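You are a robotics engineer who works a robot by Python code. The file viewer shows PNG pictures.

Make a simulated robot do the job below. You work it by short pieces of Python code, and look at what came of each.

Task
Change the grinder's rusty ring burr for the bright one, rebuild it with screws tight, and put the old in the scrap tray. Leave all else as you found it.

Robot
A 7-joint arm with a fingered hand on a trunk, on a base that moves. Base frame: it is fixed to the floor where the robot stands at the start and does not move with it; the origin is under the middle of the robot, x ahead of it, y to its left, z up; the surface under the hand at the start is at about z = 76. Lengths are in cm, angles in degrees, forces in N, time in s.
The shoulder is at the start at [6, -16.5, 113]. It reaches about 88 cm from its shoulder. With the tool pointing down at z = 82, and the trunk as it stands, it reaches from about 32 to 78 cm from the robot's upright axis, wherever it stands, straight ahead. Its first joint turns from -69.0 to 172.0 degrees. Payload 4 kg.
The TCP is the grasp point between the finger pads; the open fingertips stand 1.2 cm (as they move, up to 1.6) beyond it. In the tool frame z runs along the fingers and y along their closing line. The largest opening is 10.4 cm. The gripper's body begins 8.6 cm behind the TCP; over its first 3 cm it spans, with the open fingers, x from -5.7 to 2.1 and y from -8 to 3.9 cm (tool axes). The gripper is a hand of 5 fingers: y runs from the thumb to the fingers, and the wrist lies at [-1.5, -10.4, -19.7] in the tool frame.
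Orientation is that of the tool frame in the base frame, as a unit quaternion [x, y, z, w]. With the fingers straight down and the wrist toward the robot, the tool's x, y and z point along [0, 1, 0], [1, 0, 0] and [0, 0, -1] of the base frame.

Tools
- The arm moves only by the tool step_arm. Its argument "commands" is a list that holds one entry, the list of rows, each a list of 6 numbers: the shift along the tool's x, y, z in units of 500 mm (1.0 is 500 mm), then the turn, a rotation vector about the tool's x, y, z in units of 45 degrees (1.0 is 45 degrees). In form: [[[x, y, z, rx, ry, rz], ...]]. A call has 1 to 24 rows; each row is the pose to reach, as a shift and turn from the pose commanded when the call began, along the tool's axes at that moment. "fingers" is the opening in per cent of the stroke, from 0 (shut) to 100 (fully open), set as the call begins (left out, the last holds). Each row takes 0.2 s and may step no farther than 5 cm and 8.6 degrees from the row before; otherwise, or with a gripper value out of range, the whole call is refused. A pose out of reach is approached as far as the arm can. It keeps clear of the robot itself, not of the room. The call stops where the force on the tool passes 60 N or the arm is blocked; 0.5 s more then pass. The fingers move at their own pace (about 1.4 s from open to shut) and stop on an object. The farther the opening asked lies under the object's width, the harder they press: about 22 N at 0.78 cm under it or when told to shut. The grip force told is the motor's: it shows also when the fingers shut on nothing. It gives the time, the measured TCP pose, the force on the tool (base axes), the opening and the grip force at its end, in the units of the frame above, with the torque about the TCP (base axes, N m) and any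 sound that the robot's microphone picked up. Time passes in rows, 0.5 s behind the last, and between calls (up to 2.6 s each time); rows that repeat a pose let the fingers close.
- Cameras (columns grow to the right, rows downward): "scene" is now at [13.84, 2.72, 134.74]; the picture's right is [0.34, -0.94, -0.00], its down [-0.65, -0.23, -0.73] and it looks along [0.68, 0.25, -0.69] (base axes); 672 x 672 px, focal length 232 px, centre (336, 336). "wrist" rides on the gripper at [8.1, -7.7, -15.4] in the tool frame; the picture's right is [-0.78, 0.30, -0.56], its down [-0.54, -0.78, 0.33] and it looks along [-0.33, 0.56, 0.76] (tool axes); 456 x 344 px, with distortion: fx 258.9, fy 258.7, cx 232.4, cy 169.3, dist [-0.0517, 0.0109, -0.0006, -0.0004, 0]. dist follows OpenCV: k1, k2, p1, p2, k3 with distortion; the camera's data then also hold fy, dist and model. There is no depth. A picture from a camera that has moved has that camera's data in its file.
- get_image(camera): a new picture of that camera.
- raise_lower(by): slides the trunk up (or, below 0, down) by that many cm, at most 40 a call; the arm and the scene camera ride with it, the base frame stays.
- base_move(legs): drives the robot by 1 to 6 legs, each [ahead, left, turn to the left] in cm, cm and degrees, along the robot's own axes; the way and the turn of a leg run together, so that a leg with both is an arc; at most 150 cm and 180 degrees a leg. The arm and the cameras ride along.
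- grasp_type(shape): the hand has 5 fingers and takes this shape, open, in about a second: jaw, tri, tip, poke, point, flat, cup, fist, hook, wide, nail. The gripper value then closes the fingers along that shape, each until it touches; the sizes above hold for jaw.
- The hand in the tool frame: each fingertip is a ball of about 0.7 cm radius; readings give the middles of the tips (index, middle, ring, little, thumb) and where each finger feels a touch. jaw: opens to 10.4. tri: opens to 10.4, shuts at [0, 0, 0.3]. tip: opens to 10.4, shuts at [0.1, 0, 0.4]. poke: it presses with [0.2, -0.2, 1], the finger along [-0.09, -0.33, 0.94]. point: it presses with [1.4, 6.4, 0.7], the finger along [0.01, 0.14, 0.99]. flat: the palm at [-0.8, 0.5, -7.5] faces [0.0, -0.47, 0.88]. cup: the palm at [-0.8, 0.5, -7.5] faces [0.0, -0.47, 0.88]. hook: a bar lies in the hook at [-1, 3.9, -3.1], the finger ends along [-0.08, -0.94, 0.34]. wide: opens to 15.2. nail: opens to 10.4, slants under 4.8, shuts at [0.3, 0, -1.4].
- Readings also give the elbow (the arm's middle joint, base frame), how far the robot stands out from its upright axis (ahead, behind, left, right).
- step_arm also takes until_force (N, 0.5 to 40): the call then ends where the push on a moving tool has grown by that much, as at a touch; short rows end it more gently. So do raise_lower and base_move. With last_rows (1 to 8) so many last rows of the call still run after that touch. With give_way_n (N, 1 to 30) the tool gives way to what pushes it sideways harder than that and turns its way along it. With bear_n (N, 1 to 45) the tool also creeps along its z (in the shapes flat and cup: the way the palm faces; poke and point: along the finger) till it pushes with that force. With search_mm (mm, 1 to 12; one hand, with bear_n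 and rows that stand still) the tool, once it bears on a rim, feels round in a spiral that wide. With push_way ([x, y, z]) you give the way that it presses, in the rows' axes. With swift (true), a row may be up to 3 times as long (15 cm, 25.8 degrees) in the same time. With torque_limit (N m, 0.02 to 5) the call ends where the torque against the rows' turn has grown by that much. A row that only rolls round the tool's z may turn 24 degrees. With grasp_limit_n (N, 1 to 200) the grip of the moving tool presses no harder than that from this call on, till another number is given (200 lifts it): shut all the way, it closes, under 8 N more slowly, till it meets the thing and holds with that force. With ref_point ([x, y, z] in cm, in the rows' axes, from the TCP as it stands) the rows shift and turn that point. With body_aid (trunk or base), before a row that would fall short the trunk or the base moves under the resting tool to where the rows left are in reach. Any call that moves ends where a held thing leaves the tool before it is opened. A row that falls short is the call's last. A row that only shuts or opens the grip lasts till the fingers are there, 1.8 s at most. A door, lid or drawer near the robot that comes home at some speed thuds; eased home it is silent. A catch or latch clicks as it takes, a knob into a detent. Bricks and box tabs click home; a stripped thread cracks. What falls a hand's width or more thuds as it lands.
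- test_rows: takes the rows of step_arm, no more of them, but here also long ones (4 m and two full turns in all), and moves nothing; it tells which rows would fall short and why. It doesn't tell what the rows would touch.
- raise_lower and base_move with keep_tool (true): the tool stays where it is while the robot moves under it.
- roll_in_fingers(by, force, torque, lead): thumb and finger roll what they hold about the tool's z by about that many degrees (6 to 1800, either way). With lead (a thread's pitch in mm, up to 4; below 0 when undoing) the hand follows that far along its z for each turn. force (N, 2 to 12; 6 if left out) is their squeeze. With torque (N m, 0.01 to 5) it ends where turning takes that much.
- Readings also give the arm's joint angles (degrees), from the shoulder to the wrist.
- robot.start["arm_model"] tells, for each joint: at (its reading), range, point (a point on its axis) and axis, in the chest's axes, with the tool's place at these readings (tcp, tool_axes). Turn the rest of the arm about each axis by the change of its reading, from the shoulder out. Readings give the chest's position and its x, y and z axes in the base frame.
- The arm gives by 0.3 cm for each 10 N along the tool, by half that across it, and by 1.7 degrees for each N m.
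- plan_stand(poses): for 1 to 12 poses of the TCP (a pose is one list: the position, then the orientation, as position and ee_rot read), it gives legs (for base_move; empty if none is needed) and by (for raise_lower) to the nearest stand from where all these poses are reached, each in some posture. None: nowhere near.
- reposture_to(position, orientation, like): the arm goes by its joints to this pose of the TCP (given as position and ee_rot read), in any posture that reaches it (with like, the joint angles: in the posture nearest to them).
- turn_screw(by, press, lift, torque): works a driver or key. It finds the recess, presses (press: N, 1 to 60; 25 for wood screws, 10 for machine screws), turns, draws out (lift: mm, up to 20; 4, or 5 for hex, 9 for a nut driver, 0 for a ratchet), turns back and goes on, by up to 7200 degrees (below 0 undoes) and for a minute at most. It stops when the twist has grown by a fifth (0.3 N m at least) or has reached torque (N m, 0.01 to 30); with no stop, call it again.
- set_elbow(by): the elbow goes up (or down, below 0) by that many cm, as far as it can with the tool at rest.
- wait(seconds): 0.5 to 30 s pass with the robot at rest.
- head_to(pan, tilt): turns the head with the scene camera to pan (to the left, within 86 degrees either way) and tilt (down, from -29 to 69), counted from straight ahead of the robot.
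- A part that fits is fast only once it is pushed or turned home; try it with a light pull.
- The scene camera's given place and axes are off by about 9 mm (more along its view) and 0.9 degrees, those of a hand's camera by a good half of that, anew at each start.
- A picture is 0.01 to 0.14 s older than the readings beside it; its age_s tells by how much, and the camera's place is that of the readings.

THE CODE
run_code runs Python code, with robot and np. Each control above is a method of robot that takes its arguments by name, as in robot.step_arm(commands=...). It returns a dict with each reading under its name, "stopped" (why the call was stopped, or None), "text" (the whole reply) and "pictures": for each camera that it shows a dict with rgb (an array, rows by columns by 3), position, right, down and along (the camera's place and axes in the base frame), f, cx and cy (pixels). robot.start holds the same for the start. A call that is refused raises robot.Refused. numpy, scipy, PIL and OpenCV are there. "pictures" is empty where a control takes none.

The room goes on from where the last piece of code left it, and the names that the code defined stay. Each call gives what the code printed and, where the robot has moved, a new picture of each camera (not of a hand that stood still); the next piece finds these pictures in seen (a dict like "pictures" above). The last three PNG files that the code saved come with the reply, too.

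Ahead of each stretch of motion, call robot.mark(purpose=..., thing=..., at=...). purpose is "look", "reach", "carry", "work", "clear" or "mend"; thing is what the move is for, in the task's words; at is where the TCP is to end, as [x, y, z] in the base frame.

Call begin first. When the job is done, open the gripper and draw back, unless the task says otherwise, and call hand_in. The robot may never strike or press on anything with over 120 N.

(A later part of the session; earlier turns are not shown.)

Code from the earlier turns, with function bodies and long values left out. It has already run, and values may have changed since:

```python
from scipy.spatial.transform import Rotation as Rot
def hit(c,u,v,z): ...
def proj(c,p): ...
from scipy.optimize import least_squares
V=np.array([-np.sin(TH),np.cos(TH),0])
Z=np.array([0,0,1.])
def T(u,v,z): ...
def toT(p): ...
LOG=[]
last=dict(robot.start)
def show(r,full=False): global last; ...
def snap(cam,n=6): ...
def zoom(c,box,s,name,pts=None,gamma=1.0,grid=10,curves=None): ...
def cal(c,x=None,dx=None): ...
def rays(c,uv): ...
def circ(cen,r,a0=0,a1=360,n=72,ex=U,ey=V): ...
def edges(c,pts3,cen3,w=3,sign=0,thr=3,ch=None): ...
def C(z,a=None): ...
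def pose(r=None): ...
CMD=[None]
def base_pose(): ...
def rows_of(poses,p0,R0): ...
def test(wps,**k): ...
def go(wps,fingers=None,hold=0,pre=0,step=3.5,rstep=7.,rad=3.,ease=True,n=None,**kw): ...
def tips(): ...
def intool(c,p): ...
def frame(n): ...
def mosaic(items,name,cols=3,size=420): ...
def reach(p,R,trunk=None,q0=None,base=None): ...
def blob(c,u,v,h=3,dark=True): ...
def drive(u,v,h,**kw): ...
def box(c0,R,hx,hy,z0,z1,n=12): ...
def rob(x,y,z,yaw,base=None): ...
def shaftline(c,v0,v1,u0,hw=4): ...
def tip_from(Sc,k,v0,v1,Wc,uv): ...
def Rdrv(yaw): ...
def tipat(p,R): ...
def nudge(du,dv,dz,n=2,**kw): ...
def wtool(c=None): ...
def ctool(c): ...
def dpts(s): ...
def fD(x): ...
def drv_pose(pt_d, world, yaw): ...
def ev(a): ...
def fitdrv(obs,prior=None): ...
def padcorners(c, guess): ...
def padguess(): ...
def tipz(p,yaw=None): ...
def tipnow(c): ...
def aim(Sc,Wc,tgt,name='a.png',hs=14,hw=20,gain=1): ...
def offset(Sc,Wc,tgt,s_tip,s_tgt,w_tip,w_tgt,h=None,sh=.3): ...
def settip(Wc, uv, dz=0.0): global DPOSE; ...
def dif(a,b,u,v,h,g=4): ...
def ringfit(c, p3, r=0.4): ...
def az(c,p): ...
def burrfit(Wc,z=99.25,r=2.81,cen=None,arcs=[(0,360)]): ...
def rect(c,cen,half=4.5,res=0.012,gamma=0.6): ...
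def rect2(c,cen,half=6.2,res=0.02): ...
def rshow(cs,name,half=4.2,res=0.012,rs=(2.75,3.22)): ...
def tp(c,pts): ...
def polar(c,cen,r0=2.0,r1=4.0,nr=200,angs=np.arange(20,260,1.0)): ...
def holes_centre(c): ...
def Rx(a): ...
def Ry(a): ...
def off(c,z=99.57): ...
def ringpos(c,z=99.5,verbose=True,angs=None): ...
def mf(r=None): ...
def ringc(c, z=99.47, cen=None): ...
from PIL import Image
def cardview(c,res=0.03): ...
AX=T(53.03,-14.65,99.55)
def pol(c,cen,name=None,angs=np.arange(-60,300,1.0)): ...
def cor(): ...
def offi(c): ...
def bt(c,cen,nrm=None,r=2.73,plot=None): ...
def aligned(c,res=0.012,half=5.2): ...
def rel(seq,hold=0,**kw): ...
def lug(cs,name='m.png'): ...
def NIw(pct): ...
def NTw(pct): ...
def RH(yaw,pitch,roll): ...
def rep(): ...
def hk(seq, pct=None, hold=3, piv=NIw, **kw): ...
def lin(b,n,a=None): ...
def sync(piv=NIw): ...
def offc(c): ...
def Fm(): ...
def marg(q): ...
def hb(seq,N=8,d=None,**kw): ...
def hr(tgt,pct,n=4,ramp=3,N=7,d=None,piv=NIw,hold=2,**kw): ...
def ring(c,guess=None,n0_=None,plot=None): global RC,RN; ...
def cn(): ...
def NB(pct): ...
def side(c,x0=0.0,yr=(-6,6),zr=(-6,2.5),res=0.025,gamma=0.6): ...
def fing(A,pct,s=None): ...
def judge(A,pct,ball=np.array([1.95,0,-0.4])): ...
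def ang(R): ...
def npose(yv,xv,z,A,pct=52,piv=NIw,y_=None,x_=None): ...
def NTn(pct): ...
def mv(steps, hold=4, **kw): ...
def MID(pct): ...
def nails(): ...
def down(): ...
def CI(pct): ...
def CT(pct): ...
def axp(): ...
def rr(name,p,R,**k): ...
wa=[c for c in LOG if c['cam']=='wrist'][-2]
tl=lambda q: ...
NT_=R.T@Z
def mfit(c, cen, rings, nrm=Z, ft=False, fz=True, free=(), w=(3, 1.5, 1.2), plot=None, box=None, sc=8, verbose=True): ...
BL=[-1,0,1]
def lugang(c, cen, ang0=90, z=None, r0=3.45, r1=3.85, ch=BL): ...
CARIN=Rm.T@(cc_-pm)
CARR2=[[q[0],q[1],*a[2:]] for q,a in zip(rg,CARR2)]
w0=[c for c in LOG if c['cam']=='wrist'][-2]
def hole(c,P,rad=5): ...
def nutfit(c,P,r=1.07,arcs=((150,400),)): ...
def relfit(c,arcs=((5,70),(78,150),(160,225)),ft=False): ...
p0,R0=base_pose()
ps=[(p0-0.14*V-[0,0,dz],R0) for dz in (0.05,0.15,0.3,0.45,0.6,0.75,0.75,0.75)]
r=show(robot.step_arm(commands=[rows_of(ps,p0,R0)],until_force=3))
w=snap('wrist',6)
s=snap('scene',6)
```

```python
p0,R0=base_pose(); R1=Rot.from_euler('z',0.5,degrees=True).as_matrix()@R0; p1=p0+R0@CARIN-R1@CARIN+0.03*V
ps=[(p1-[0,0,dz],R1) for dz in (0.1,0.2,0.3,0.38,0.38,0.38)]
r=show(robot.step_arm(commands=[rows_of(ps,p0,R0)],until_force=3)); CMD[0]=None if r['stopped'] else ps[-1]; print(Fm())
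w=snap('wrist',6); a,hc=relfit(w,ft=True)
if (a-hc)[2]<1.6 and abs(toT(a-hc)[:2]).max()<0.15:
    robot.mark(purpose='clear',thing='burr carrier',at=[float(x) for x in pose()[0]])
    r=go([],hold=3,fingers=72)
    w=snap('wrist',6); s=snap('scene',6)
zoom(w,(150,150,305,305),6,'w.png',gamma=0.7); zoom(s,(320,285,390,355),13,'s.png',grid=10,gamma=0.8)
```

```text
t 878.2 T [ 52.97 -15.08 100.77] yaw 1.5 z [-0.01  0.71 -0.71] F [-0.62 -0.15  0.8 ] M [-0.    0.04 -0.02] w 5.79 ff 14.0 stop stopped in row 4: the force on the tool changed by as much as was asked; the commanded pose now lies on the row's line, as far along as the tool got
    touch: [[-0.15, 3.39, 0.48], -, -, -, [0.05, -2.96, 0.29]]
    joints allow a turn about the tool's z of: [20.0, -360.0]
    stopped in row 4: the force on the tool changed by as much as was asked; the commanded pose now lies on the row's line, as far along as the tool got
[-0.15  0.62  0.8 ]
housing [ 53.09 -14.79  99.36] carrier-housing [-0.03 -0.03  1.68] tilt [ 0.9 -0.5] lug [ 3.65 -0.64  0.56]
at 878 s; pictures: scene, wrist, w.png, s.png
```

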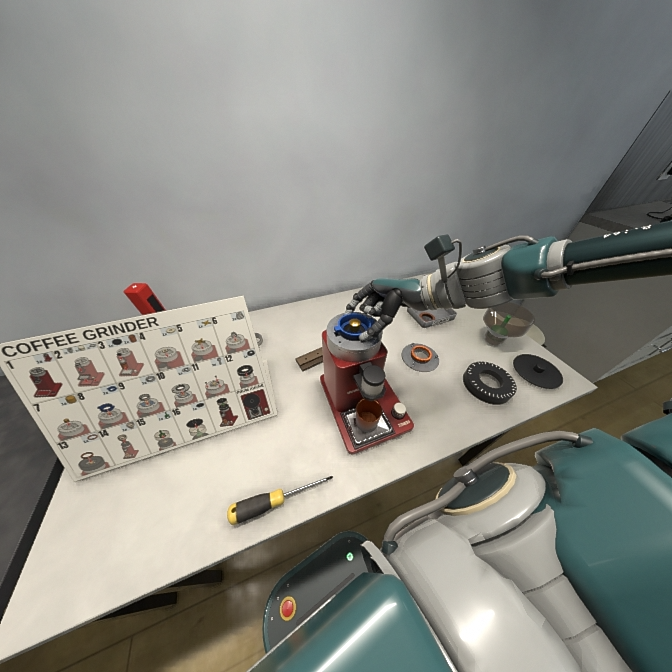

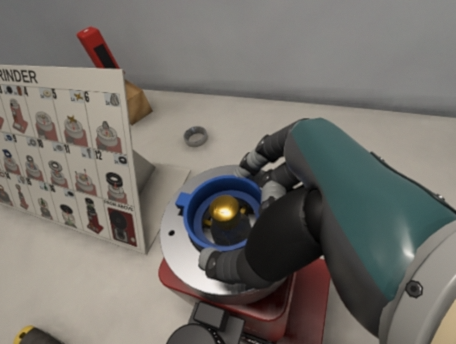

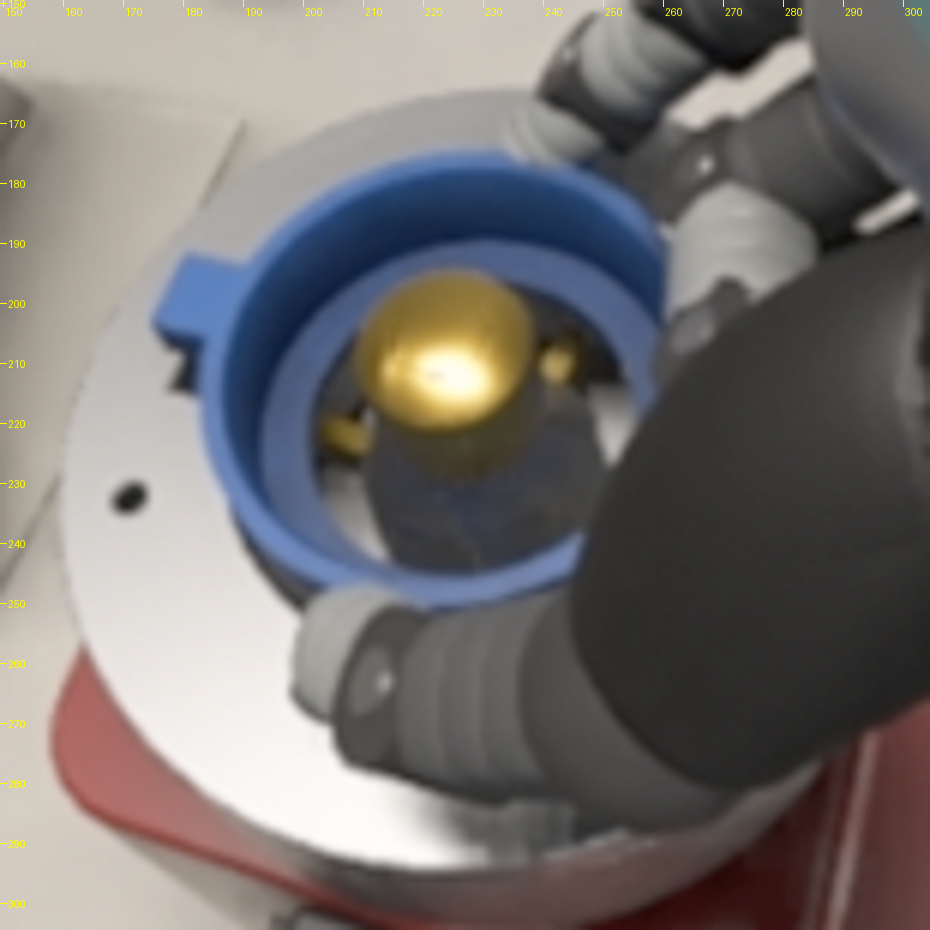

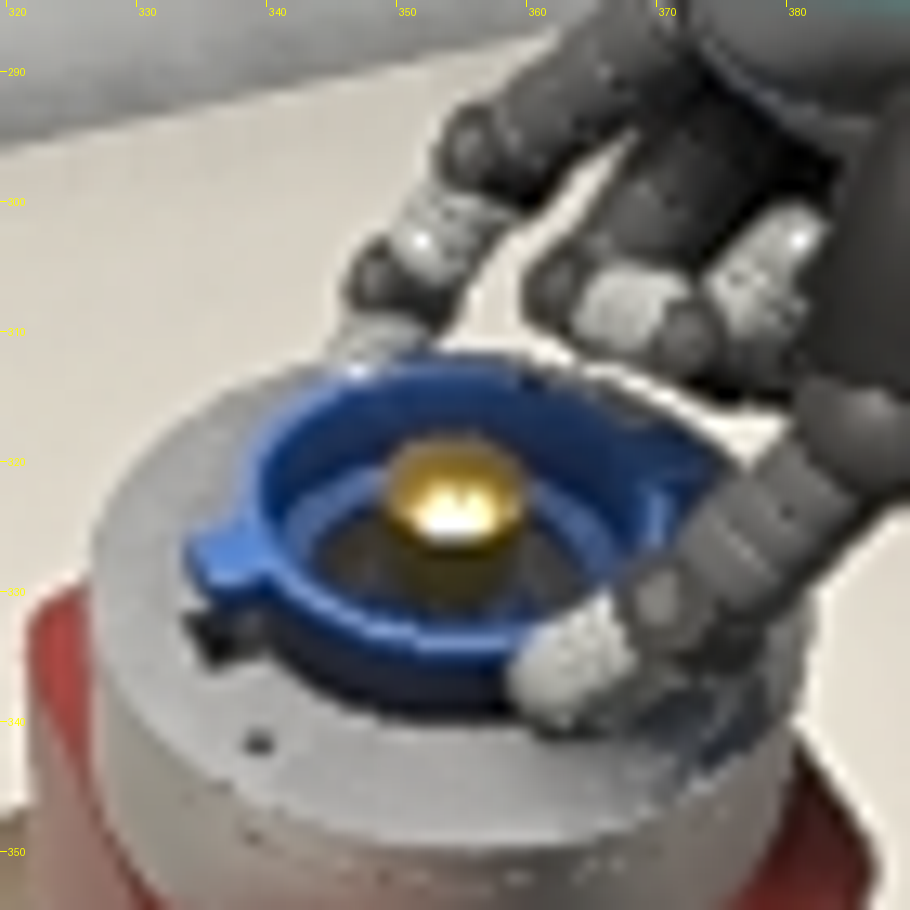

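```python
s=snap('scene',10); p,R=pose(); t=np.array(last['fingertips']); print(t[0],t[4],toT(p+R@t[0]),toT(p+R@t[4]))
_,_,rgx=mfit(w,hc,[[5.6,0,((5,70),(78,150),(160,225)),0,None],[3.3,0,[(128,165)],1,None]],free=[(1,0)])
cv=[proj(cal(w),circ(hc,3.3,100,200,40)),proj(cal(w),circ(a-[0,0,1.9],3.2,100,200,14))]
zoom(w,(170,200,230,280),12,'w.png',gamma=0.5,curves=cv); zoom(s,(328,305,382,350),18,'s.png',grid=10,gamma=0.6)
# wall height from the picture taken in the nail pinch
a1,n1,rg1=mfit(wa,T(44.8,-33.1,78.3),[[3.2,0,[(100,140)],-1,BL],[3.2,0,[(150,200)],-1,None],[2.84,0,[(100,205)],1,None],[3.2,-1.9,[(160,210)],0,None]],free=[(2,0),(3,1)],ft=False,plot='m.png',box=(165,170,265,285),sc=8)
```

```text
[0.07 3.66 0.39] [ 0.13 -3.47  0.33] [ 56.62 -14.66 100.56] [ 49.49 -14.85 100.61]
centre [ 53.09 -14.79  99.36] tilt [-0. -0.] rings [(5.6, 0.0), (3.36, 0.0)] n [57, 11] res 0.12
centre [ 44.95 -32.94  78.56] tilt [-0.  0.] rings [(3.2, 0.0), (3.2, 0.0), (2.92, 0.0), (3.2, -2.48)] n [13, 10, 35, 15] res 0.09
at 878 s; pictures: w.png, s.png, m.png
```

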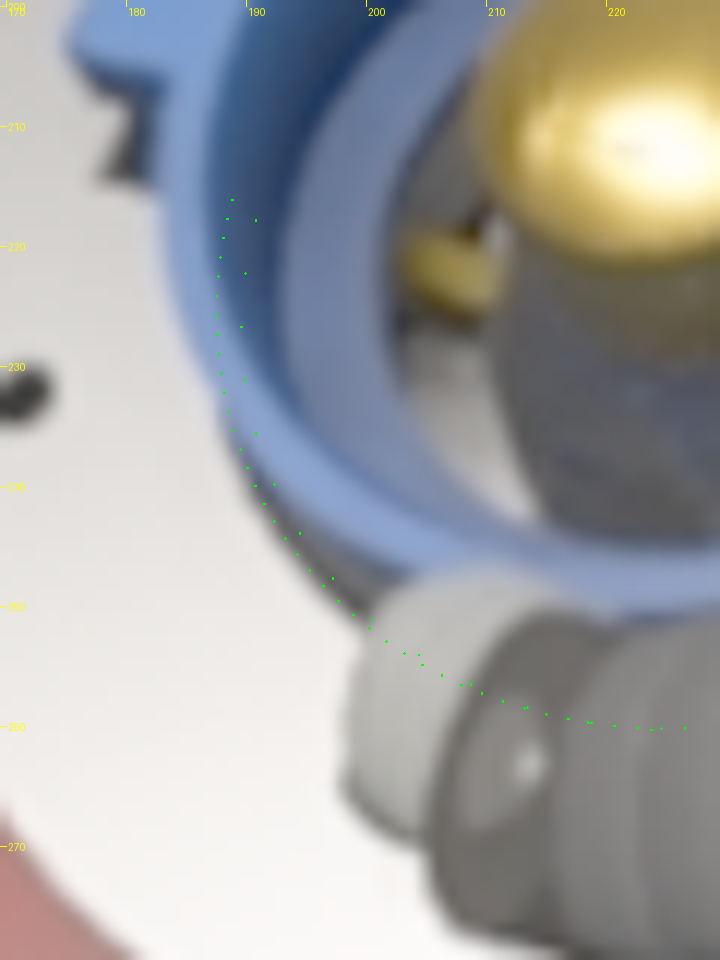

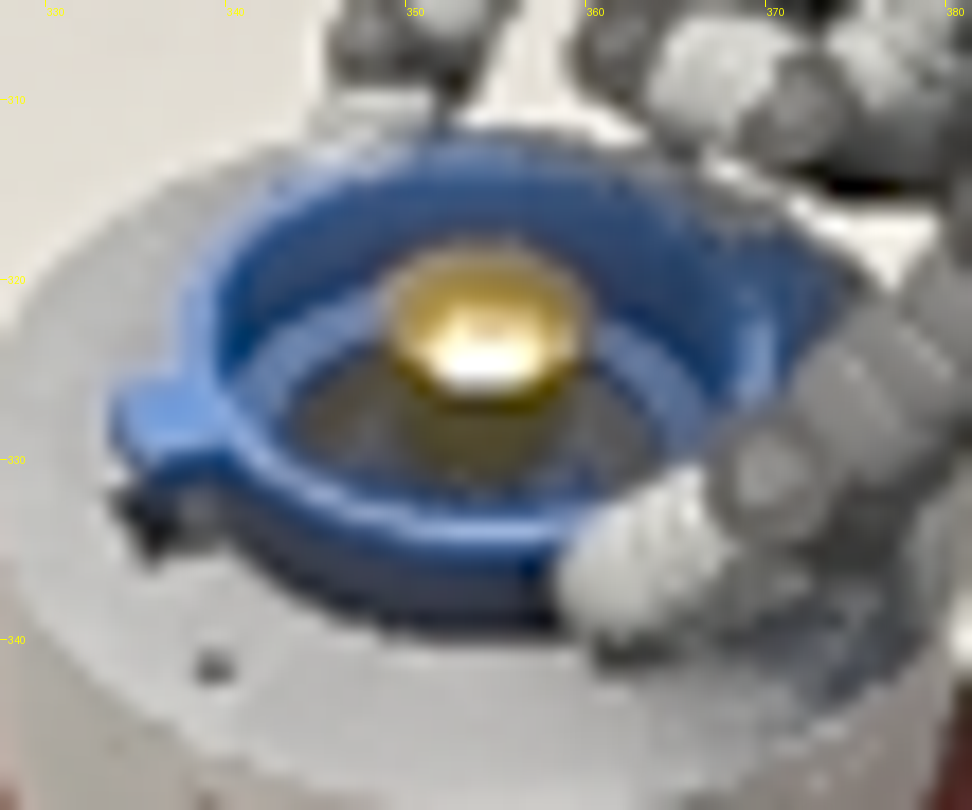

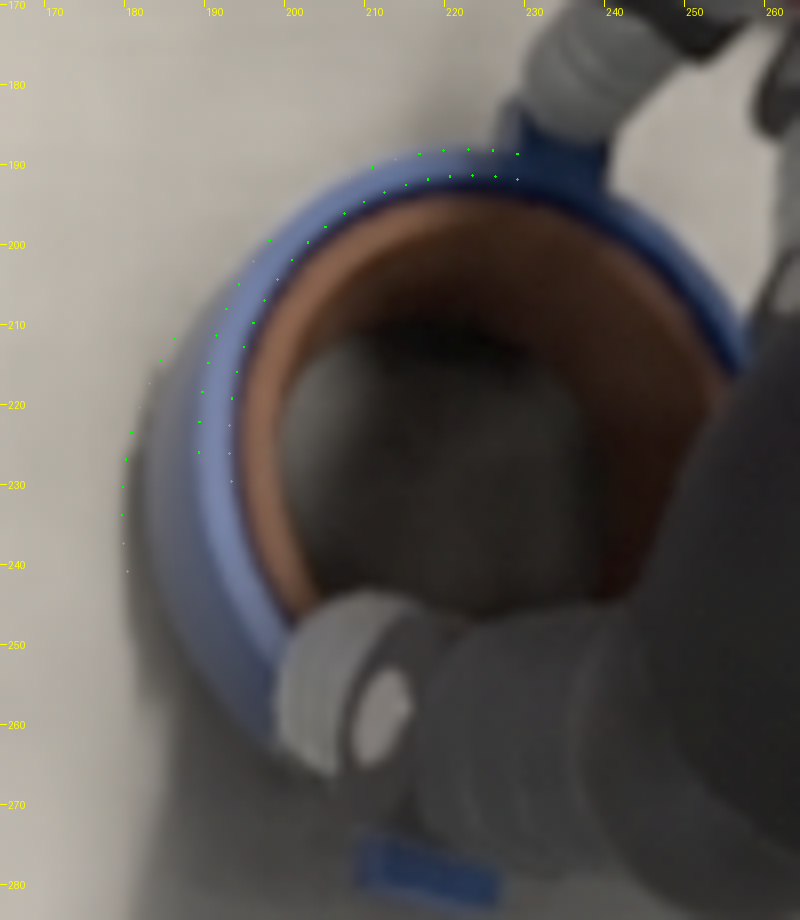

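```python
p,R=pose(); CMD[0]=None
robot.mark(purpose='clear',thing='burr carrier',at=[float(x) for x in p+[0,0,0.1]])
r=go([(p+[0,0,0.05],R)],n=1,ease=False,hold=2,fingers=72)
w=snap('wrist',6); s=snap('scene',6)
zoom(w,(150,150,305,305),6,'w.png',gamma=0.7); zoom(s,(320,295,390,355),13,'s.png',grid=10,gamma=0.8)
```

```text
t 880.1 T [ 52.98 -15.07 100.77] yaw 1.5 z [-0.01  0.71 -0.71] F [-0.82  0.61  0.1 ] M [ 0.03 -0.01  0.01] w 7.48 ff 0.0 stop None
    mean force: [0.42, 0.16, 0.08]
    joints allow a turn about the tool's z of: [20.0, -360.0]
at 880 s; pictures: scene, wrist, w.png, s.png
```

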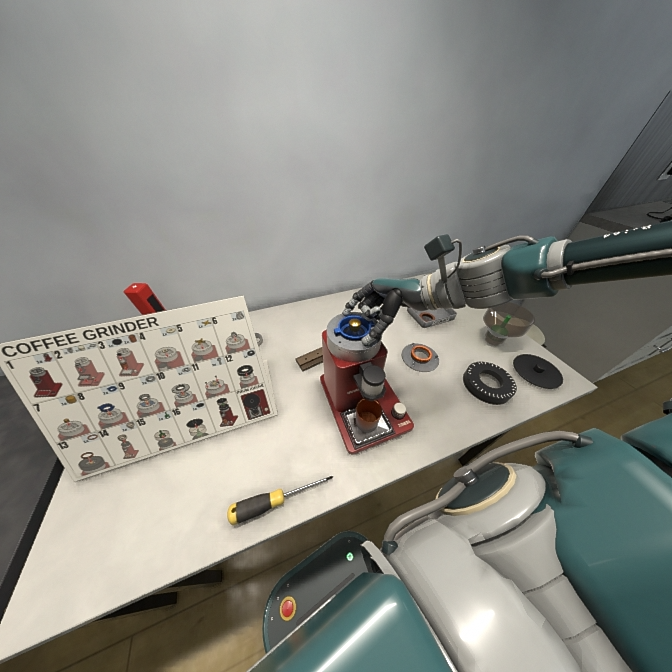

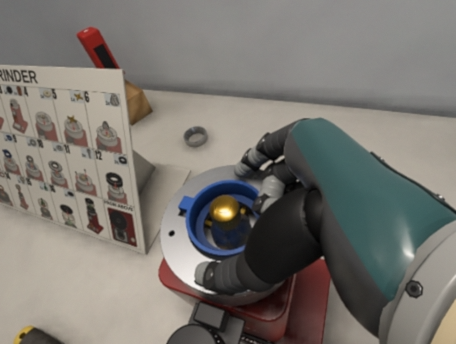

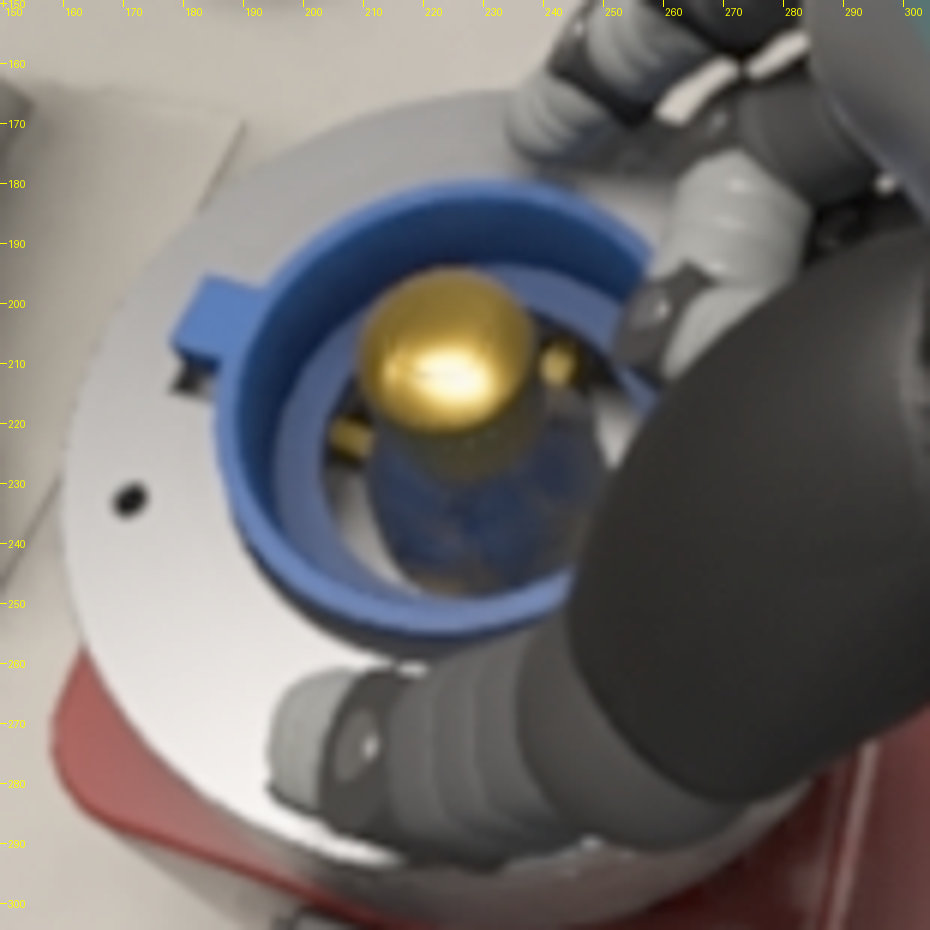

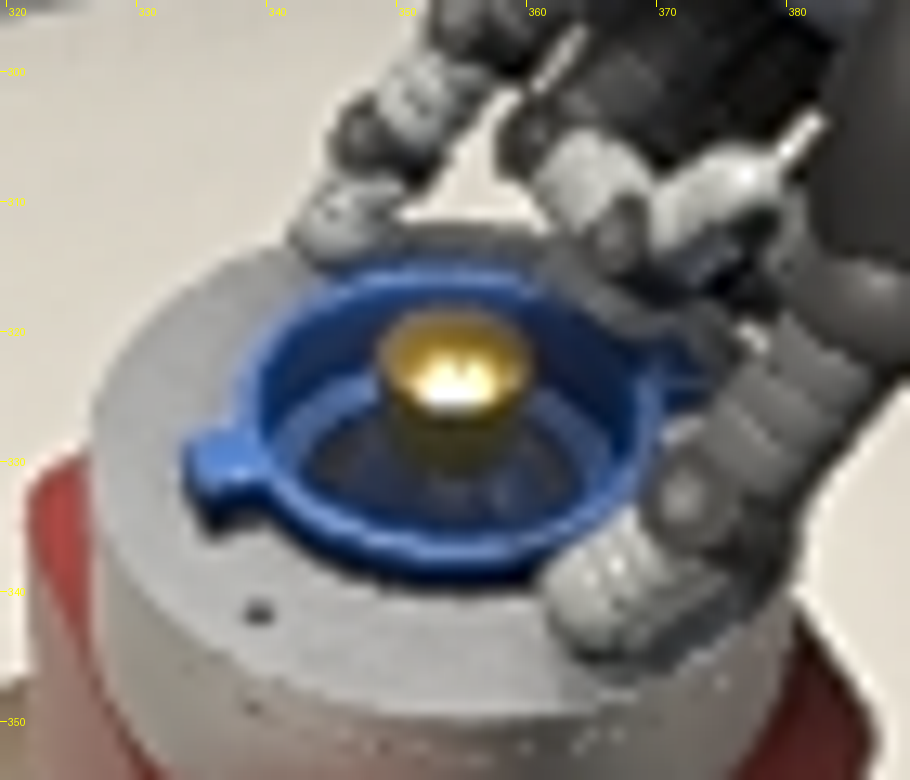

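```python
hc,_,_=mfit(w,AX+[0,0,.05],[[5.6,0,((5,70),(78,150),(160,200)),0,None]])
C3=[[3.2,0,[(-25,70),(105,120)],-1,BL],[CARR2[1][0],0,[(-30,110)],1,None],[CARR2[2][0],0,[(135,215)],1,BL],[CARR2[3][0],CARR2[3][1],[(-35,-5),(55,120)],-1,None],[CARR2[4][0],-1.5,[(70,140)],0,None]]
a,n_,_=mfit(w,hc+[0,0,0.8],C3,ft=True,plot='w.png',box=(165,170,270,270),sc=9); print(toT(a-hc)); print(lugang(w,a)); print('lug about axis',lugang(w,np.r_[hc[:2],a[2]])[2])
print('hole',toT(hit(cal(w),*hole(w,hc+T(-2.29,4.05,0)),hc[2])-hc))
A1=rect(w,np.r_[hc[:2],a[2]],half=4.8,res=0.012); A2=rect(w,hc,half=4.8,res=0.012)
for A in (A1,A2): A[400,::4]=(0,255,0); A[::4,400]=(0,255,0)
Image.fromarray(np.concatenate([A1[250:620,:300],A2[250:620,:300]],1)).resize((1500,925),Image.BICUBIC).save('m.png')
```

```text
centre [ 53.1  -14.77  99.34] tilt [-0. -0.] rings [(5.6, 0.0)] n [51] res 0.12
centre [ 53.08 -14.75 100.31] tilt [-0.4  0.1] rings [(3.2, 0.0), (2.91, 0.0), (2.87, 0.0), (2.8, -1.6), (2.06, -1.5)] n [36, 46, 22, 29, 10] res 0.09
[-0.03  0.02  0.97]
[[ 3.45 -0.74  0.44]
 [ 3.55 -0.76  0.42]
 [ 3.65 -0.78  0.42]
 [ 3.75 -0.76  0.42]
 [ 3.85 -0.76  0.42]]
lug about axis [ 3.65 -0.74  0.44]
hole [-2.3   4.05  0.  ]
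at 880 s; pictures: w.png, m.png
```

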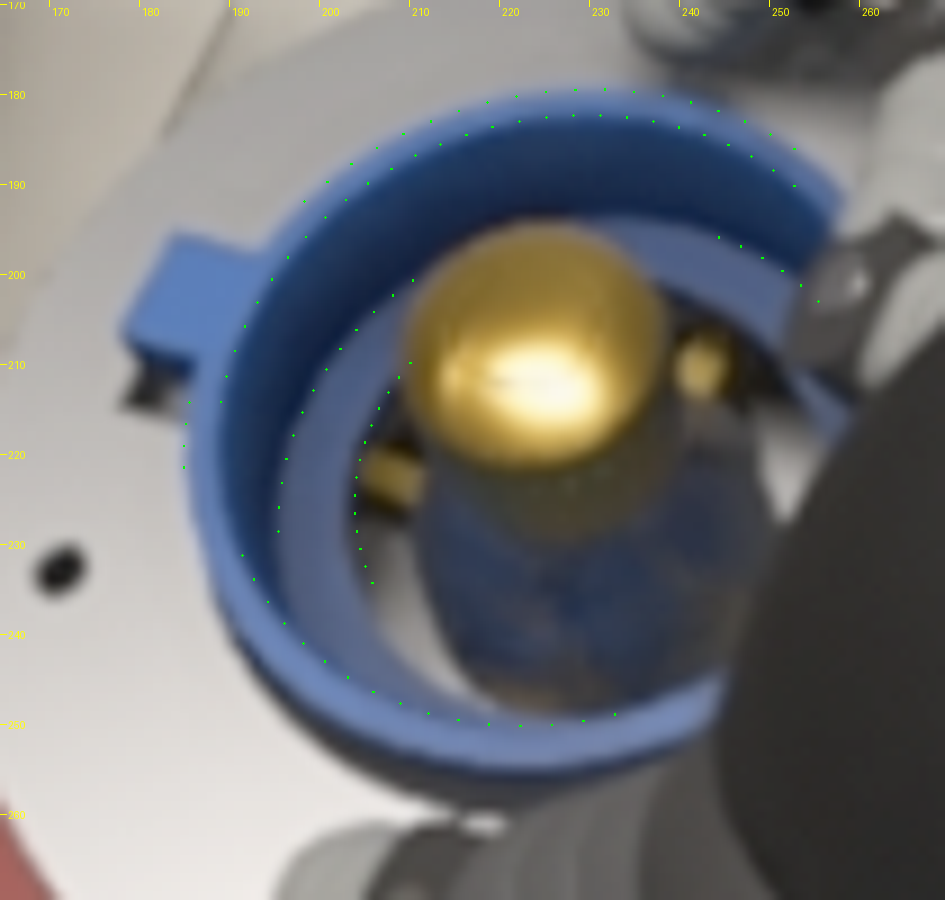

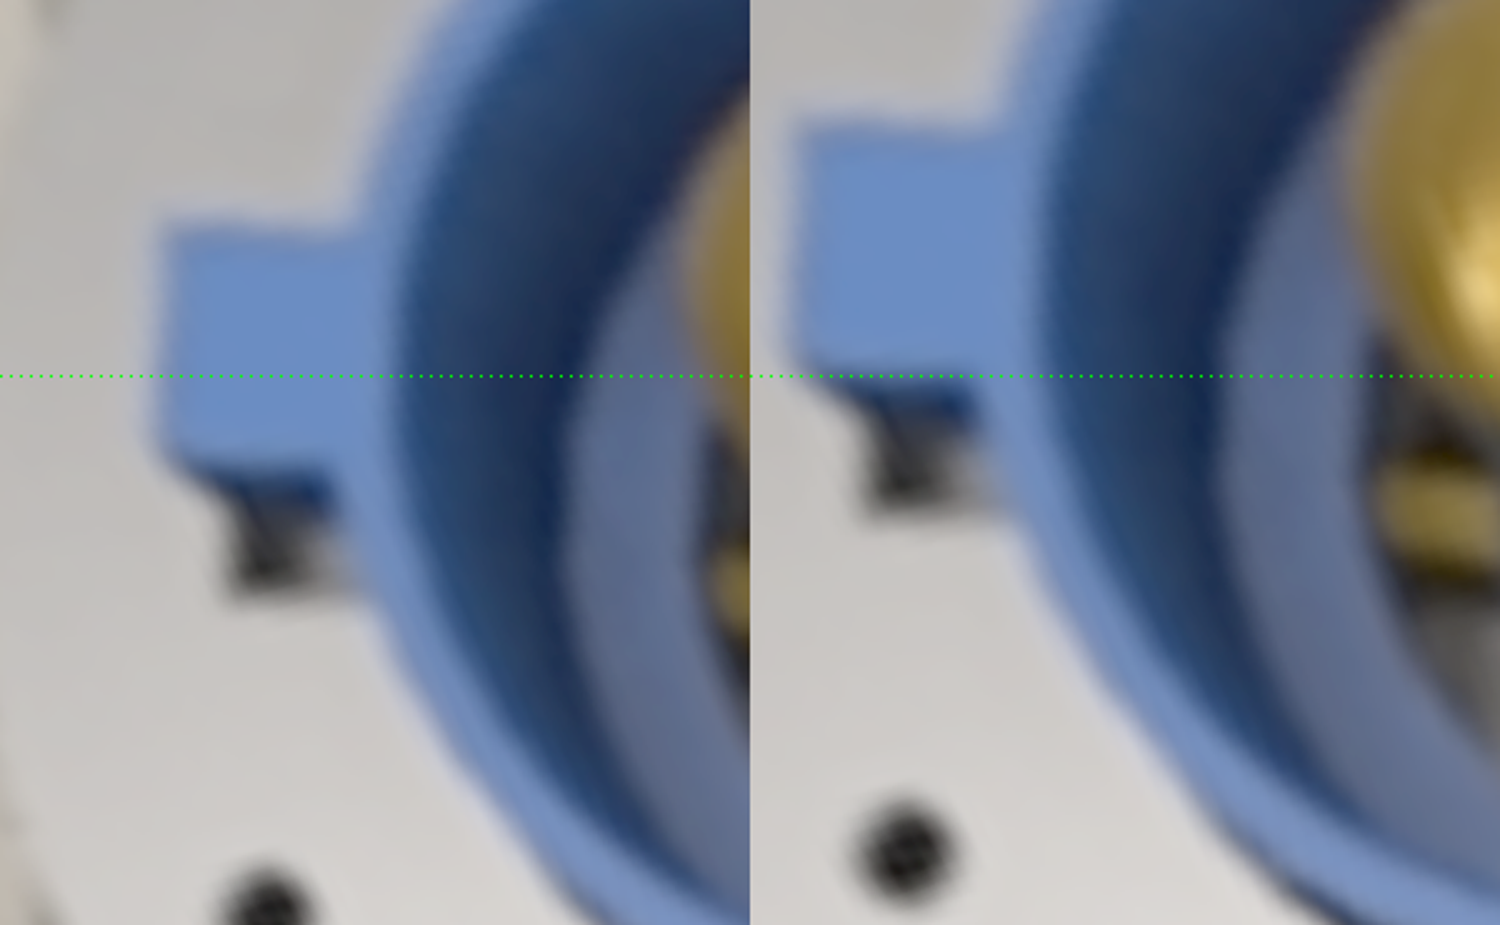

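```python
AX2=T(53.08,-14.82,99.55); p,R=base_pose(); MIDT=np.array([0.04,-0.06,0.36])
R1=RH(63,0,3); p1=AX2+[0,0,2.0]-R1@MIDT
W_=[(p+[0,0,2.6],R),(p1+[0,0,1.6],RH(45,0,-10)),(p1,R1)]
test(W_,rad=1.)
robot.mark(purpose='mend',thing='burr carrier into its notches',at=[float(x) for x in p1-[0,0,0.9]])
r=go(W_,rad=1.,fingers=66,hold=1); print(last['fingertips'],last['joint angles'],toT(last['elbow']))
w=snap('wrist',6); s=snap('scene',6)
hc,_,_=mfit(w,AX+[0,0,.05],[[5.6,0,((100,215),),0,None]],plot='m.png',box=(140,150,305,315),sc=5)
p,R=pose(); t=np.array(last['fingertips']); print('by readings',[toT(p+R@t[i]-AX2) for i in (0,4)])
pc=w['position']-w['R']@np.array([8.1,-7.7,-15.45]); print('by camera',[toT(pc+R@t[i]-hc) for i in (0,4)])
zoom(w,(150,150,305,305),6,'w.png',gamma=0.7); zoom(s,(320,285,390,355),13,'s.png',grid=10,gamma=0.8)
```

```text
14 every row is in reach
fingertips at the last pose, as now bent (base frame): [[54.4, 13.8, 101.4], [54.8, 9.0, 106.6], [56.5, 8.6, 107.5], [57.6, 8.5, 108.2], [54.2, 4.8, 101.6]]
t 883.4 T [ 52.95 -14.82 101.83] yaw 63.2 z [ 0.04 -0.03 -1.  ] F [-0.45  0.21  0.4 ] M [-0.01 -0.03  0.02] w 6.91 ff 0.0 stop None
    joints allow a turn about the tool's z of: [30.0, -330.0]
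[[0.02, 4.03, 0.36], [-0.85, -0.5, -4.71], [-2.5, -0.77, -5.47], [-3.56, -0.78, -6.16], [-0.03, -4.22, 0.22]] [9.1, 131.7, -11.7, 122.6, -25.0, 40.9, 126.1] [ 20.98 -36.19 132.09]
centre [ 53.1  -14.79  99.84] tilt [ 0. -0.] rings [(5.6, 0.0)] n [36] res 0.10
by readings [array([1.68, 3.6 , 1.89]), array([-2.  , -3.78,  2.09])]
by camera [array([1.82, 3.61, 1.73]), array([-1.86, -3.77,  1.93])]
at 883 s; pictures: scene, wrist, m.png, w.png, s.png
```

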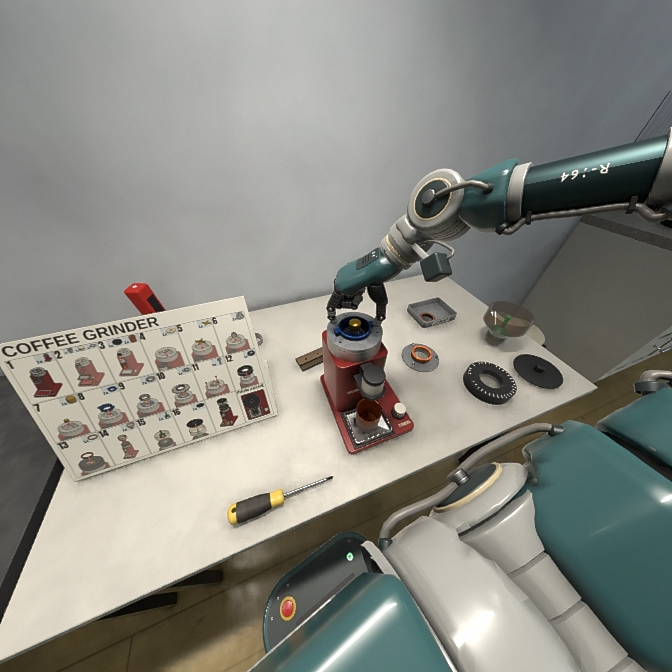

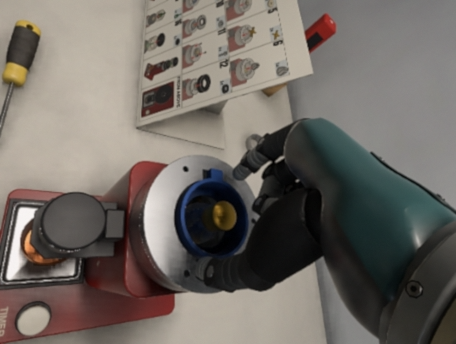

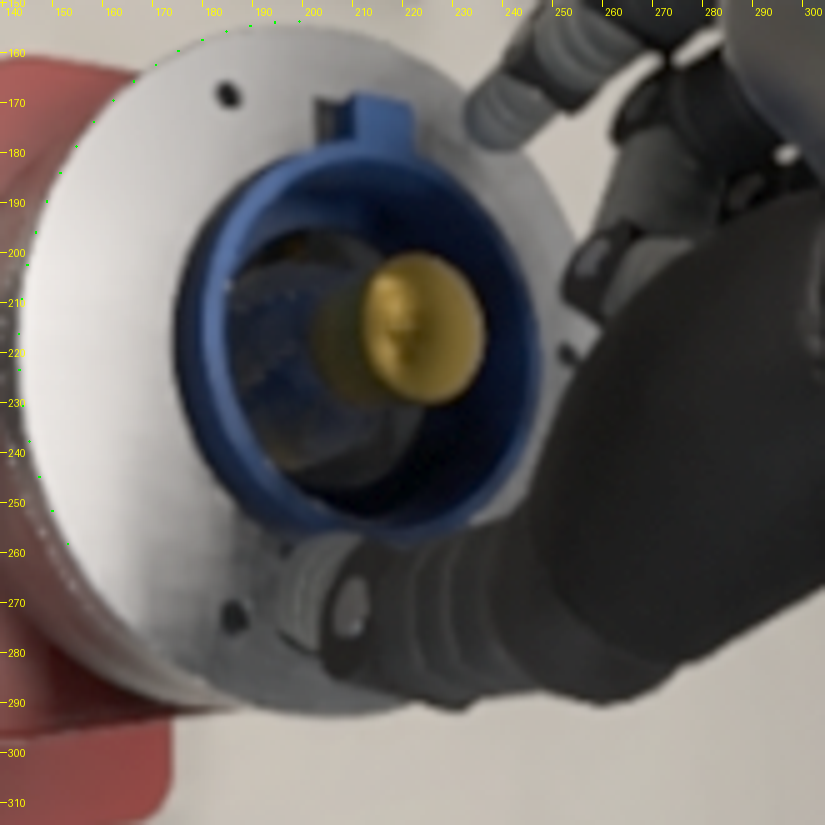

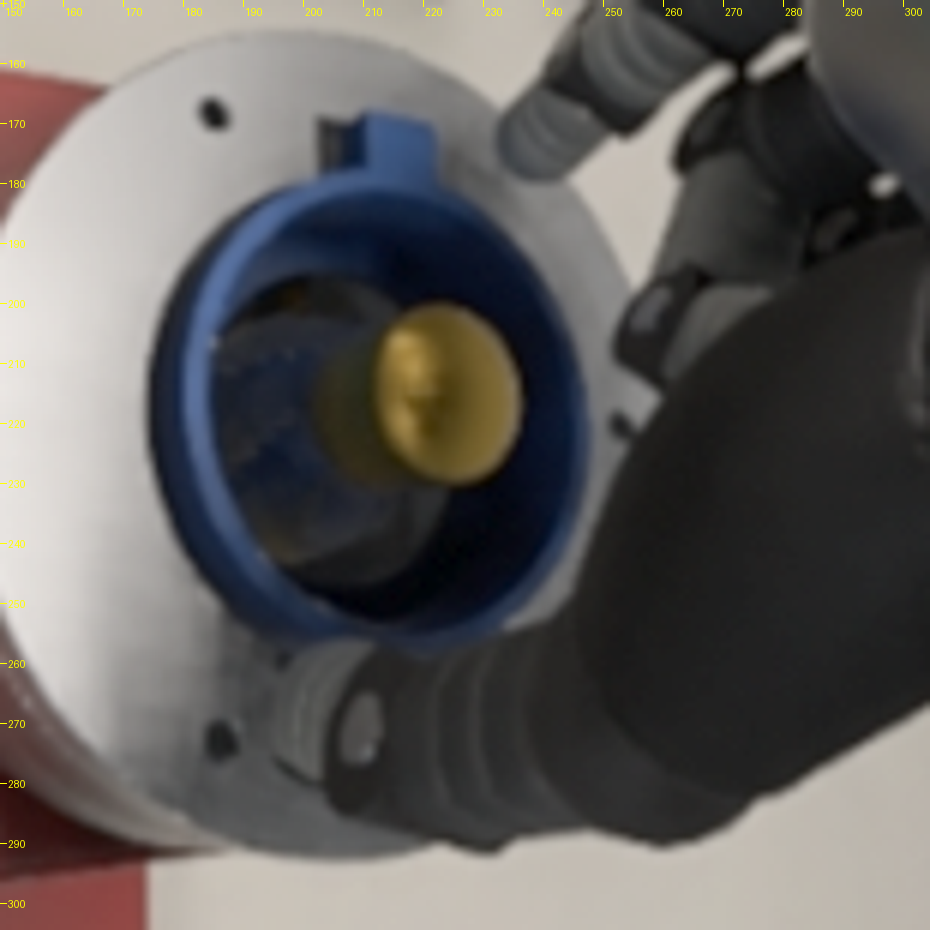

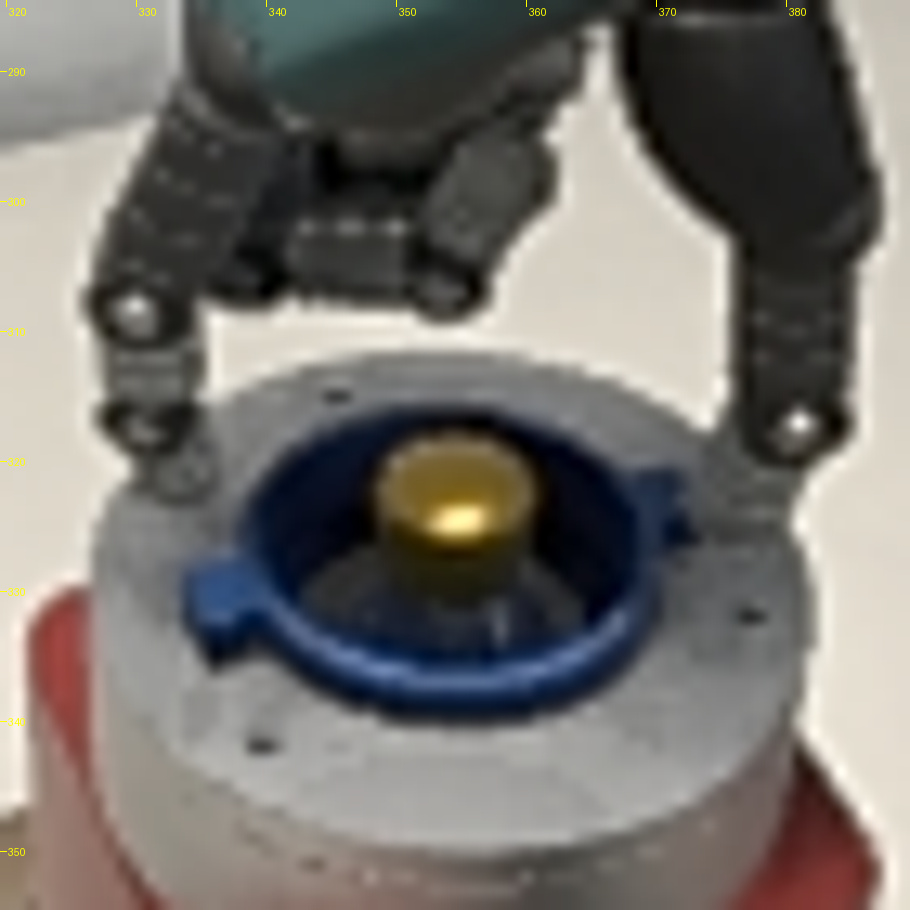

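```python
p0,R0=base_pose(); MIDT=np.array([0,-0.09,0.3]); cm=p0+R0@MIDT+T(0.08,0.07,0)
ps=[]
for dz,dy in [(0.45,0),(0.85,1),(1.0,3),(1.02,5),(1.02,6.3),(1.02,7.5),(1.02,8.6),(1.02,9.7),(1.02,10.8),(1.02,11.9),(1.02,13),(1.02,13.8),(1.02,13.8),(1.02,13.8)]:
    Rk=Rot.from_euler('z',dy,degrees=True).as_matrix()@R0; ps.append((cm-[0,0,dz]-Rk@MIDT,Rk))
r=show(robot.step_arm(commands=[rows_of(ps,p0,R0)])); CMD[0]=None if r['stopped'] else ps[-1]; print(Fm(),last['fingertips'])
w=snap('wrist',6); s=snap('scene',6)
zoom(w,(150,140,305,305),6,'w.png',gamma=0.6); zoom(s,(320,295,390,355),13,'s.png',grid=10,gamma=0.7)
```

```text
t 886.2 T [ 53.07 -14.65 100.96] yaw 77.0 z [ 0.04 -0.02 -1.  ] F [-0.4  -0.14 -0.6 ] M [-0.02 -0.01 -0.02] w 6.91 ff 0.0 stop None
    mean force: [-0.38, -0.5, -0.18]
    joints allow a turn about the tool's z of: [40.0, -320.0]
[-0.29  0.56 -0.18] [[0.02, 4.03, 0.36], [-0.85, -0.5, -4.71], [-2.5, -0.77, -5.47], [-3.56, -0.78, -6.16], [-0.03, -4.22, 0.22]]
at 886 s; pictures: scene, wrist, w.png, s.png
```

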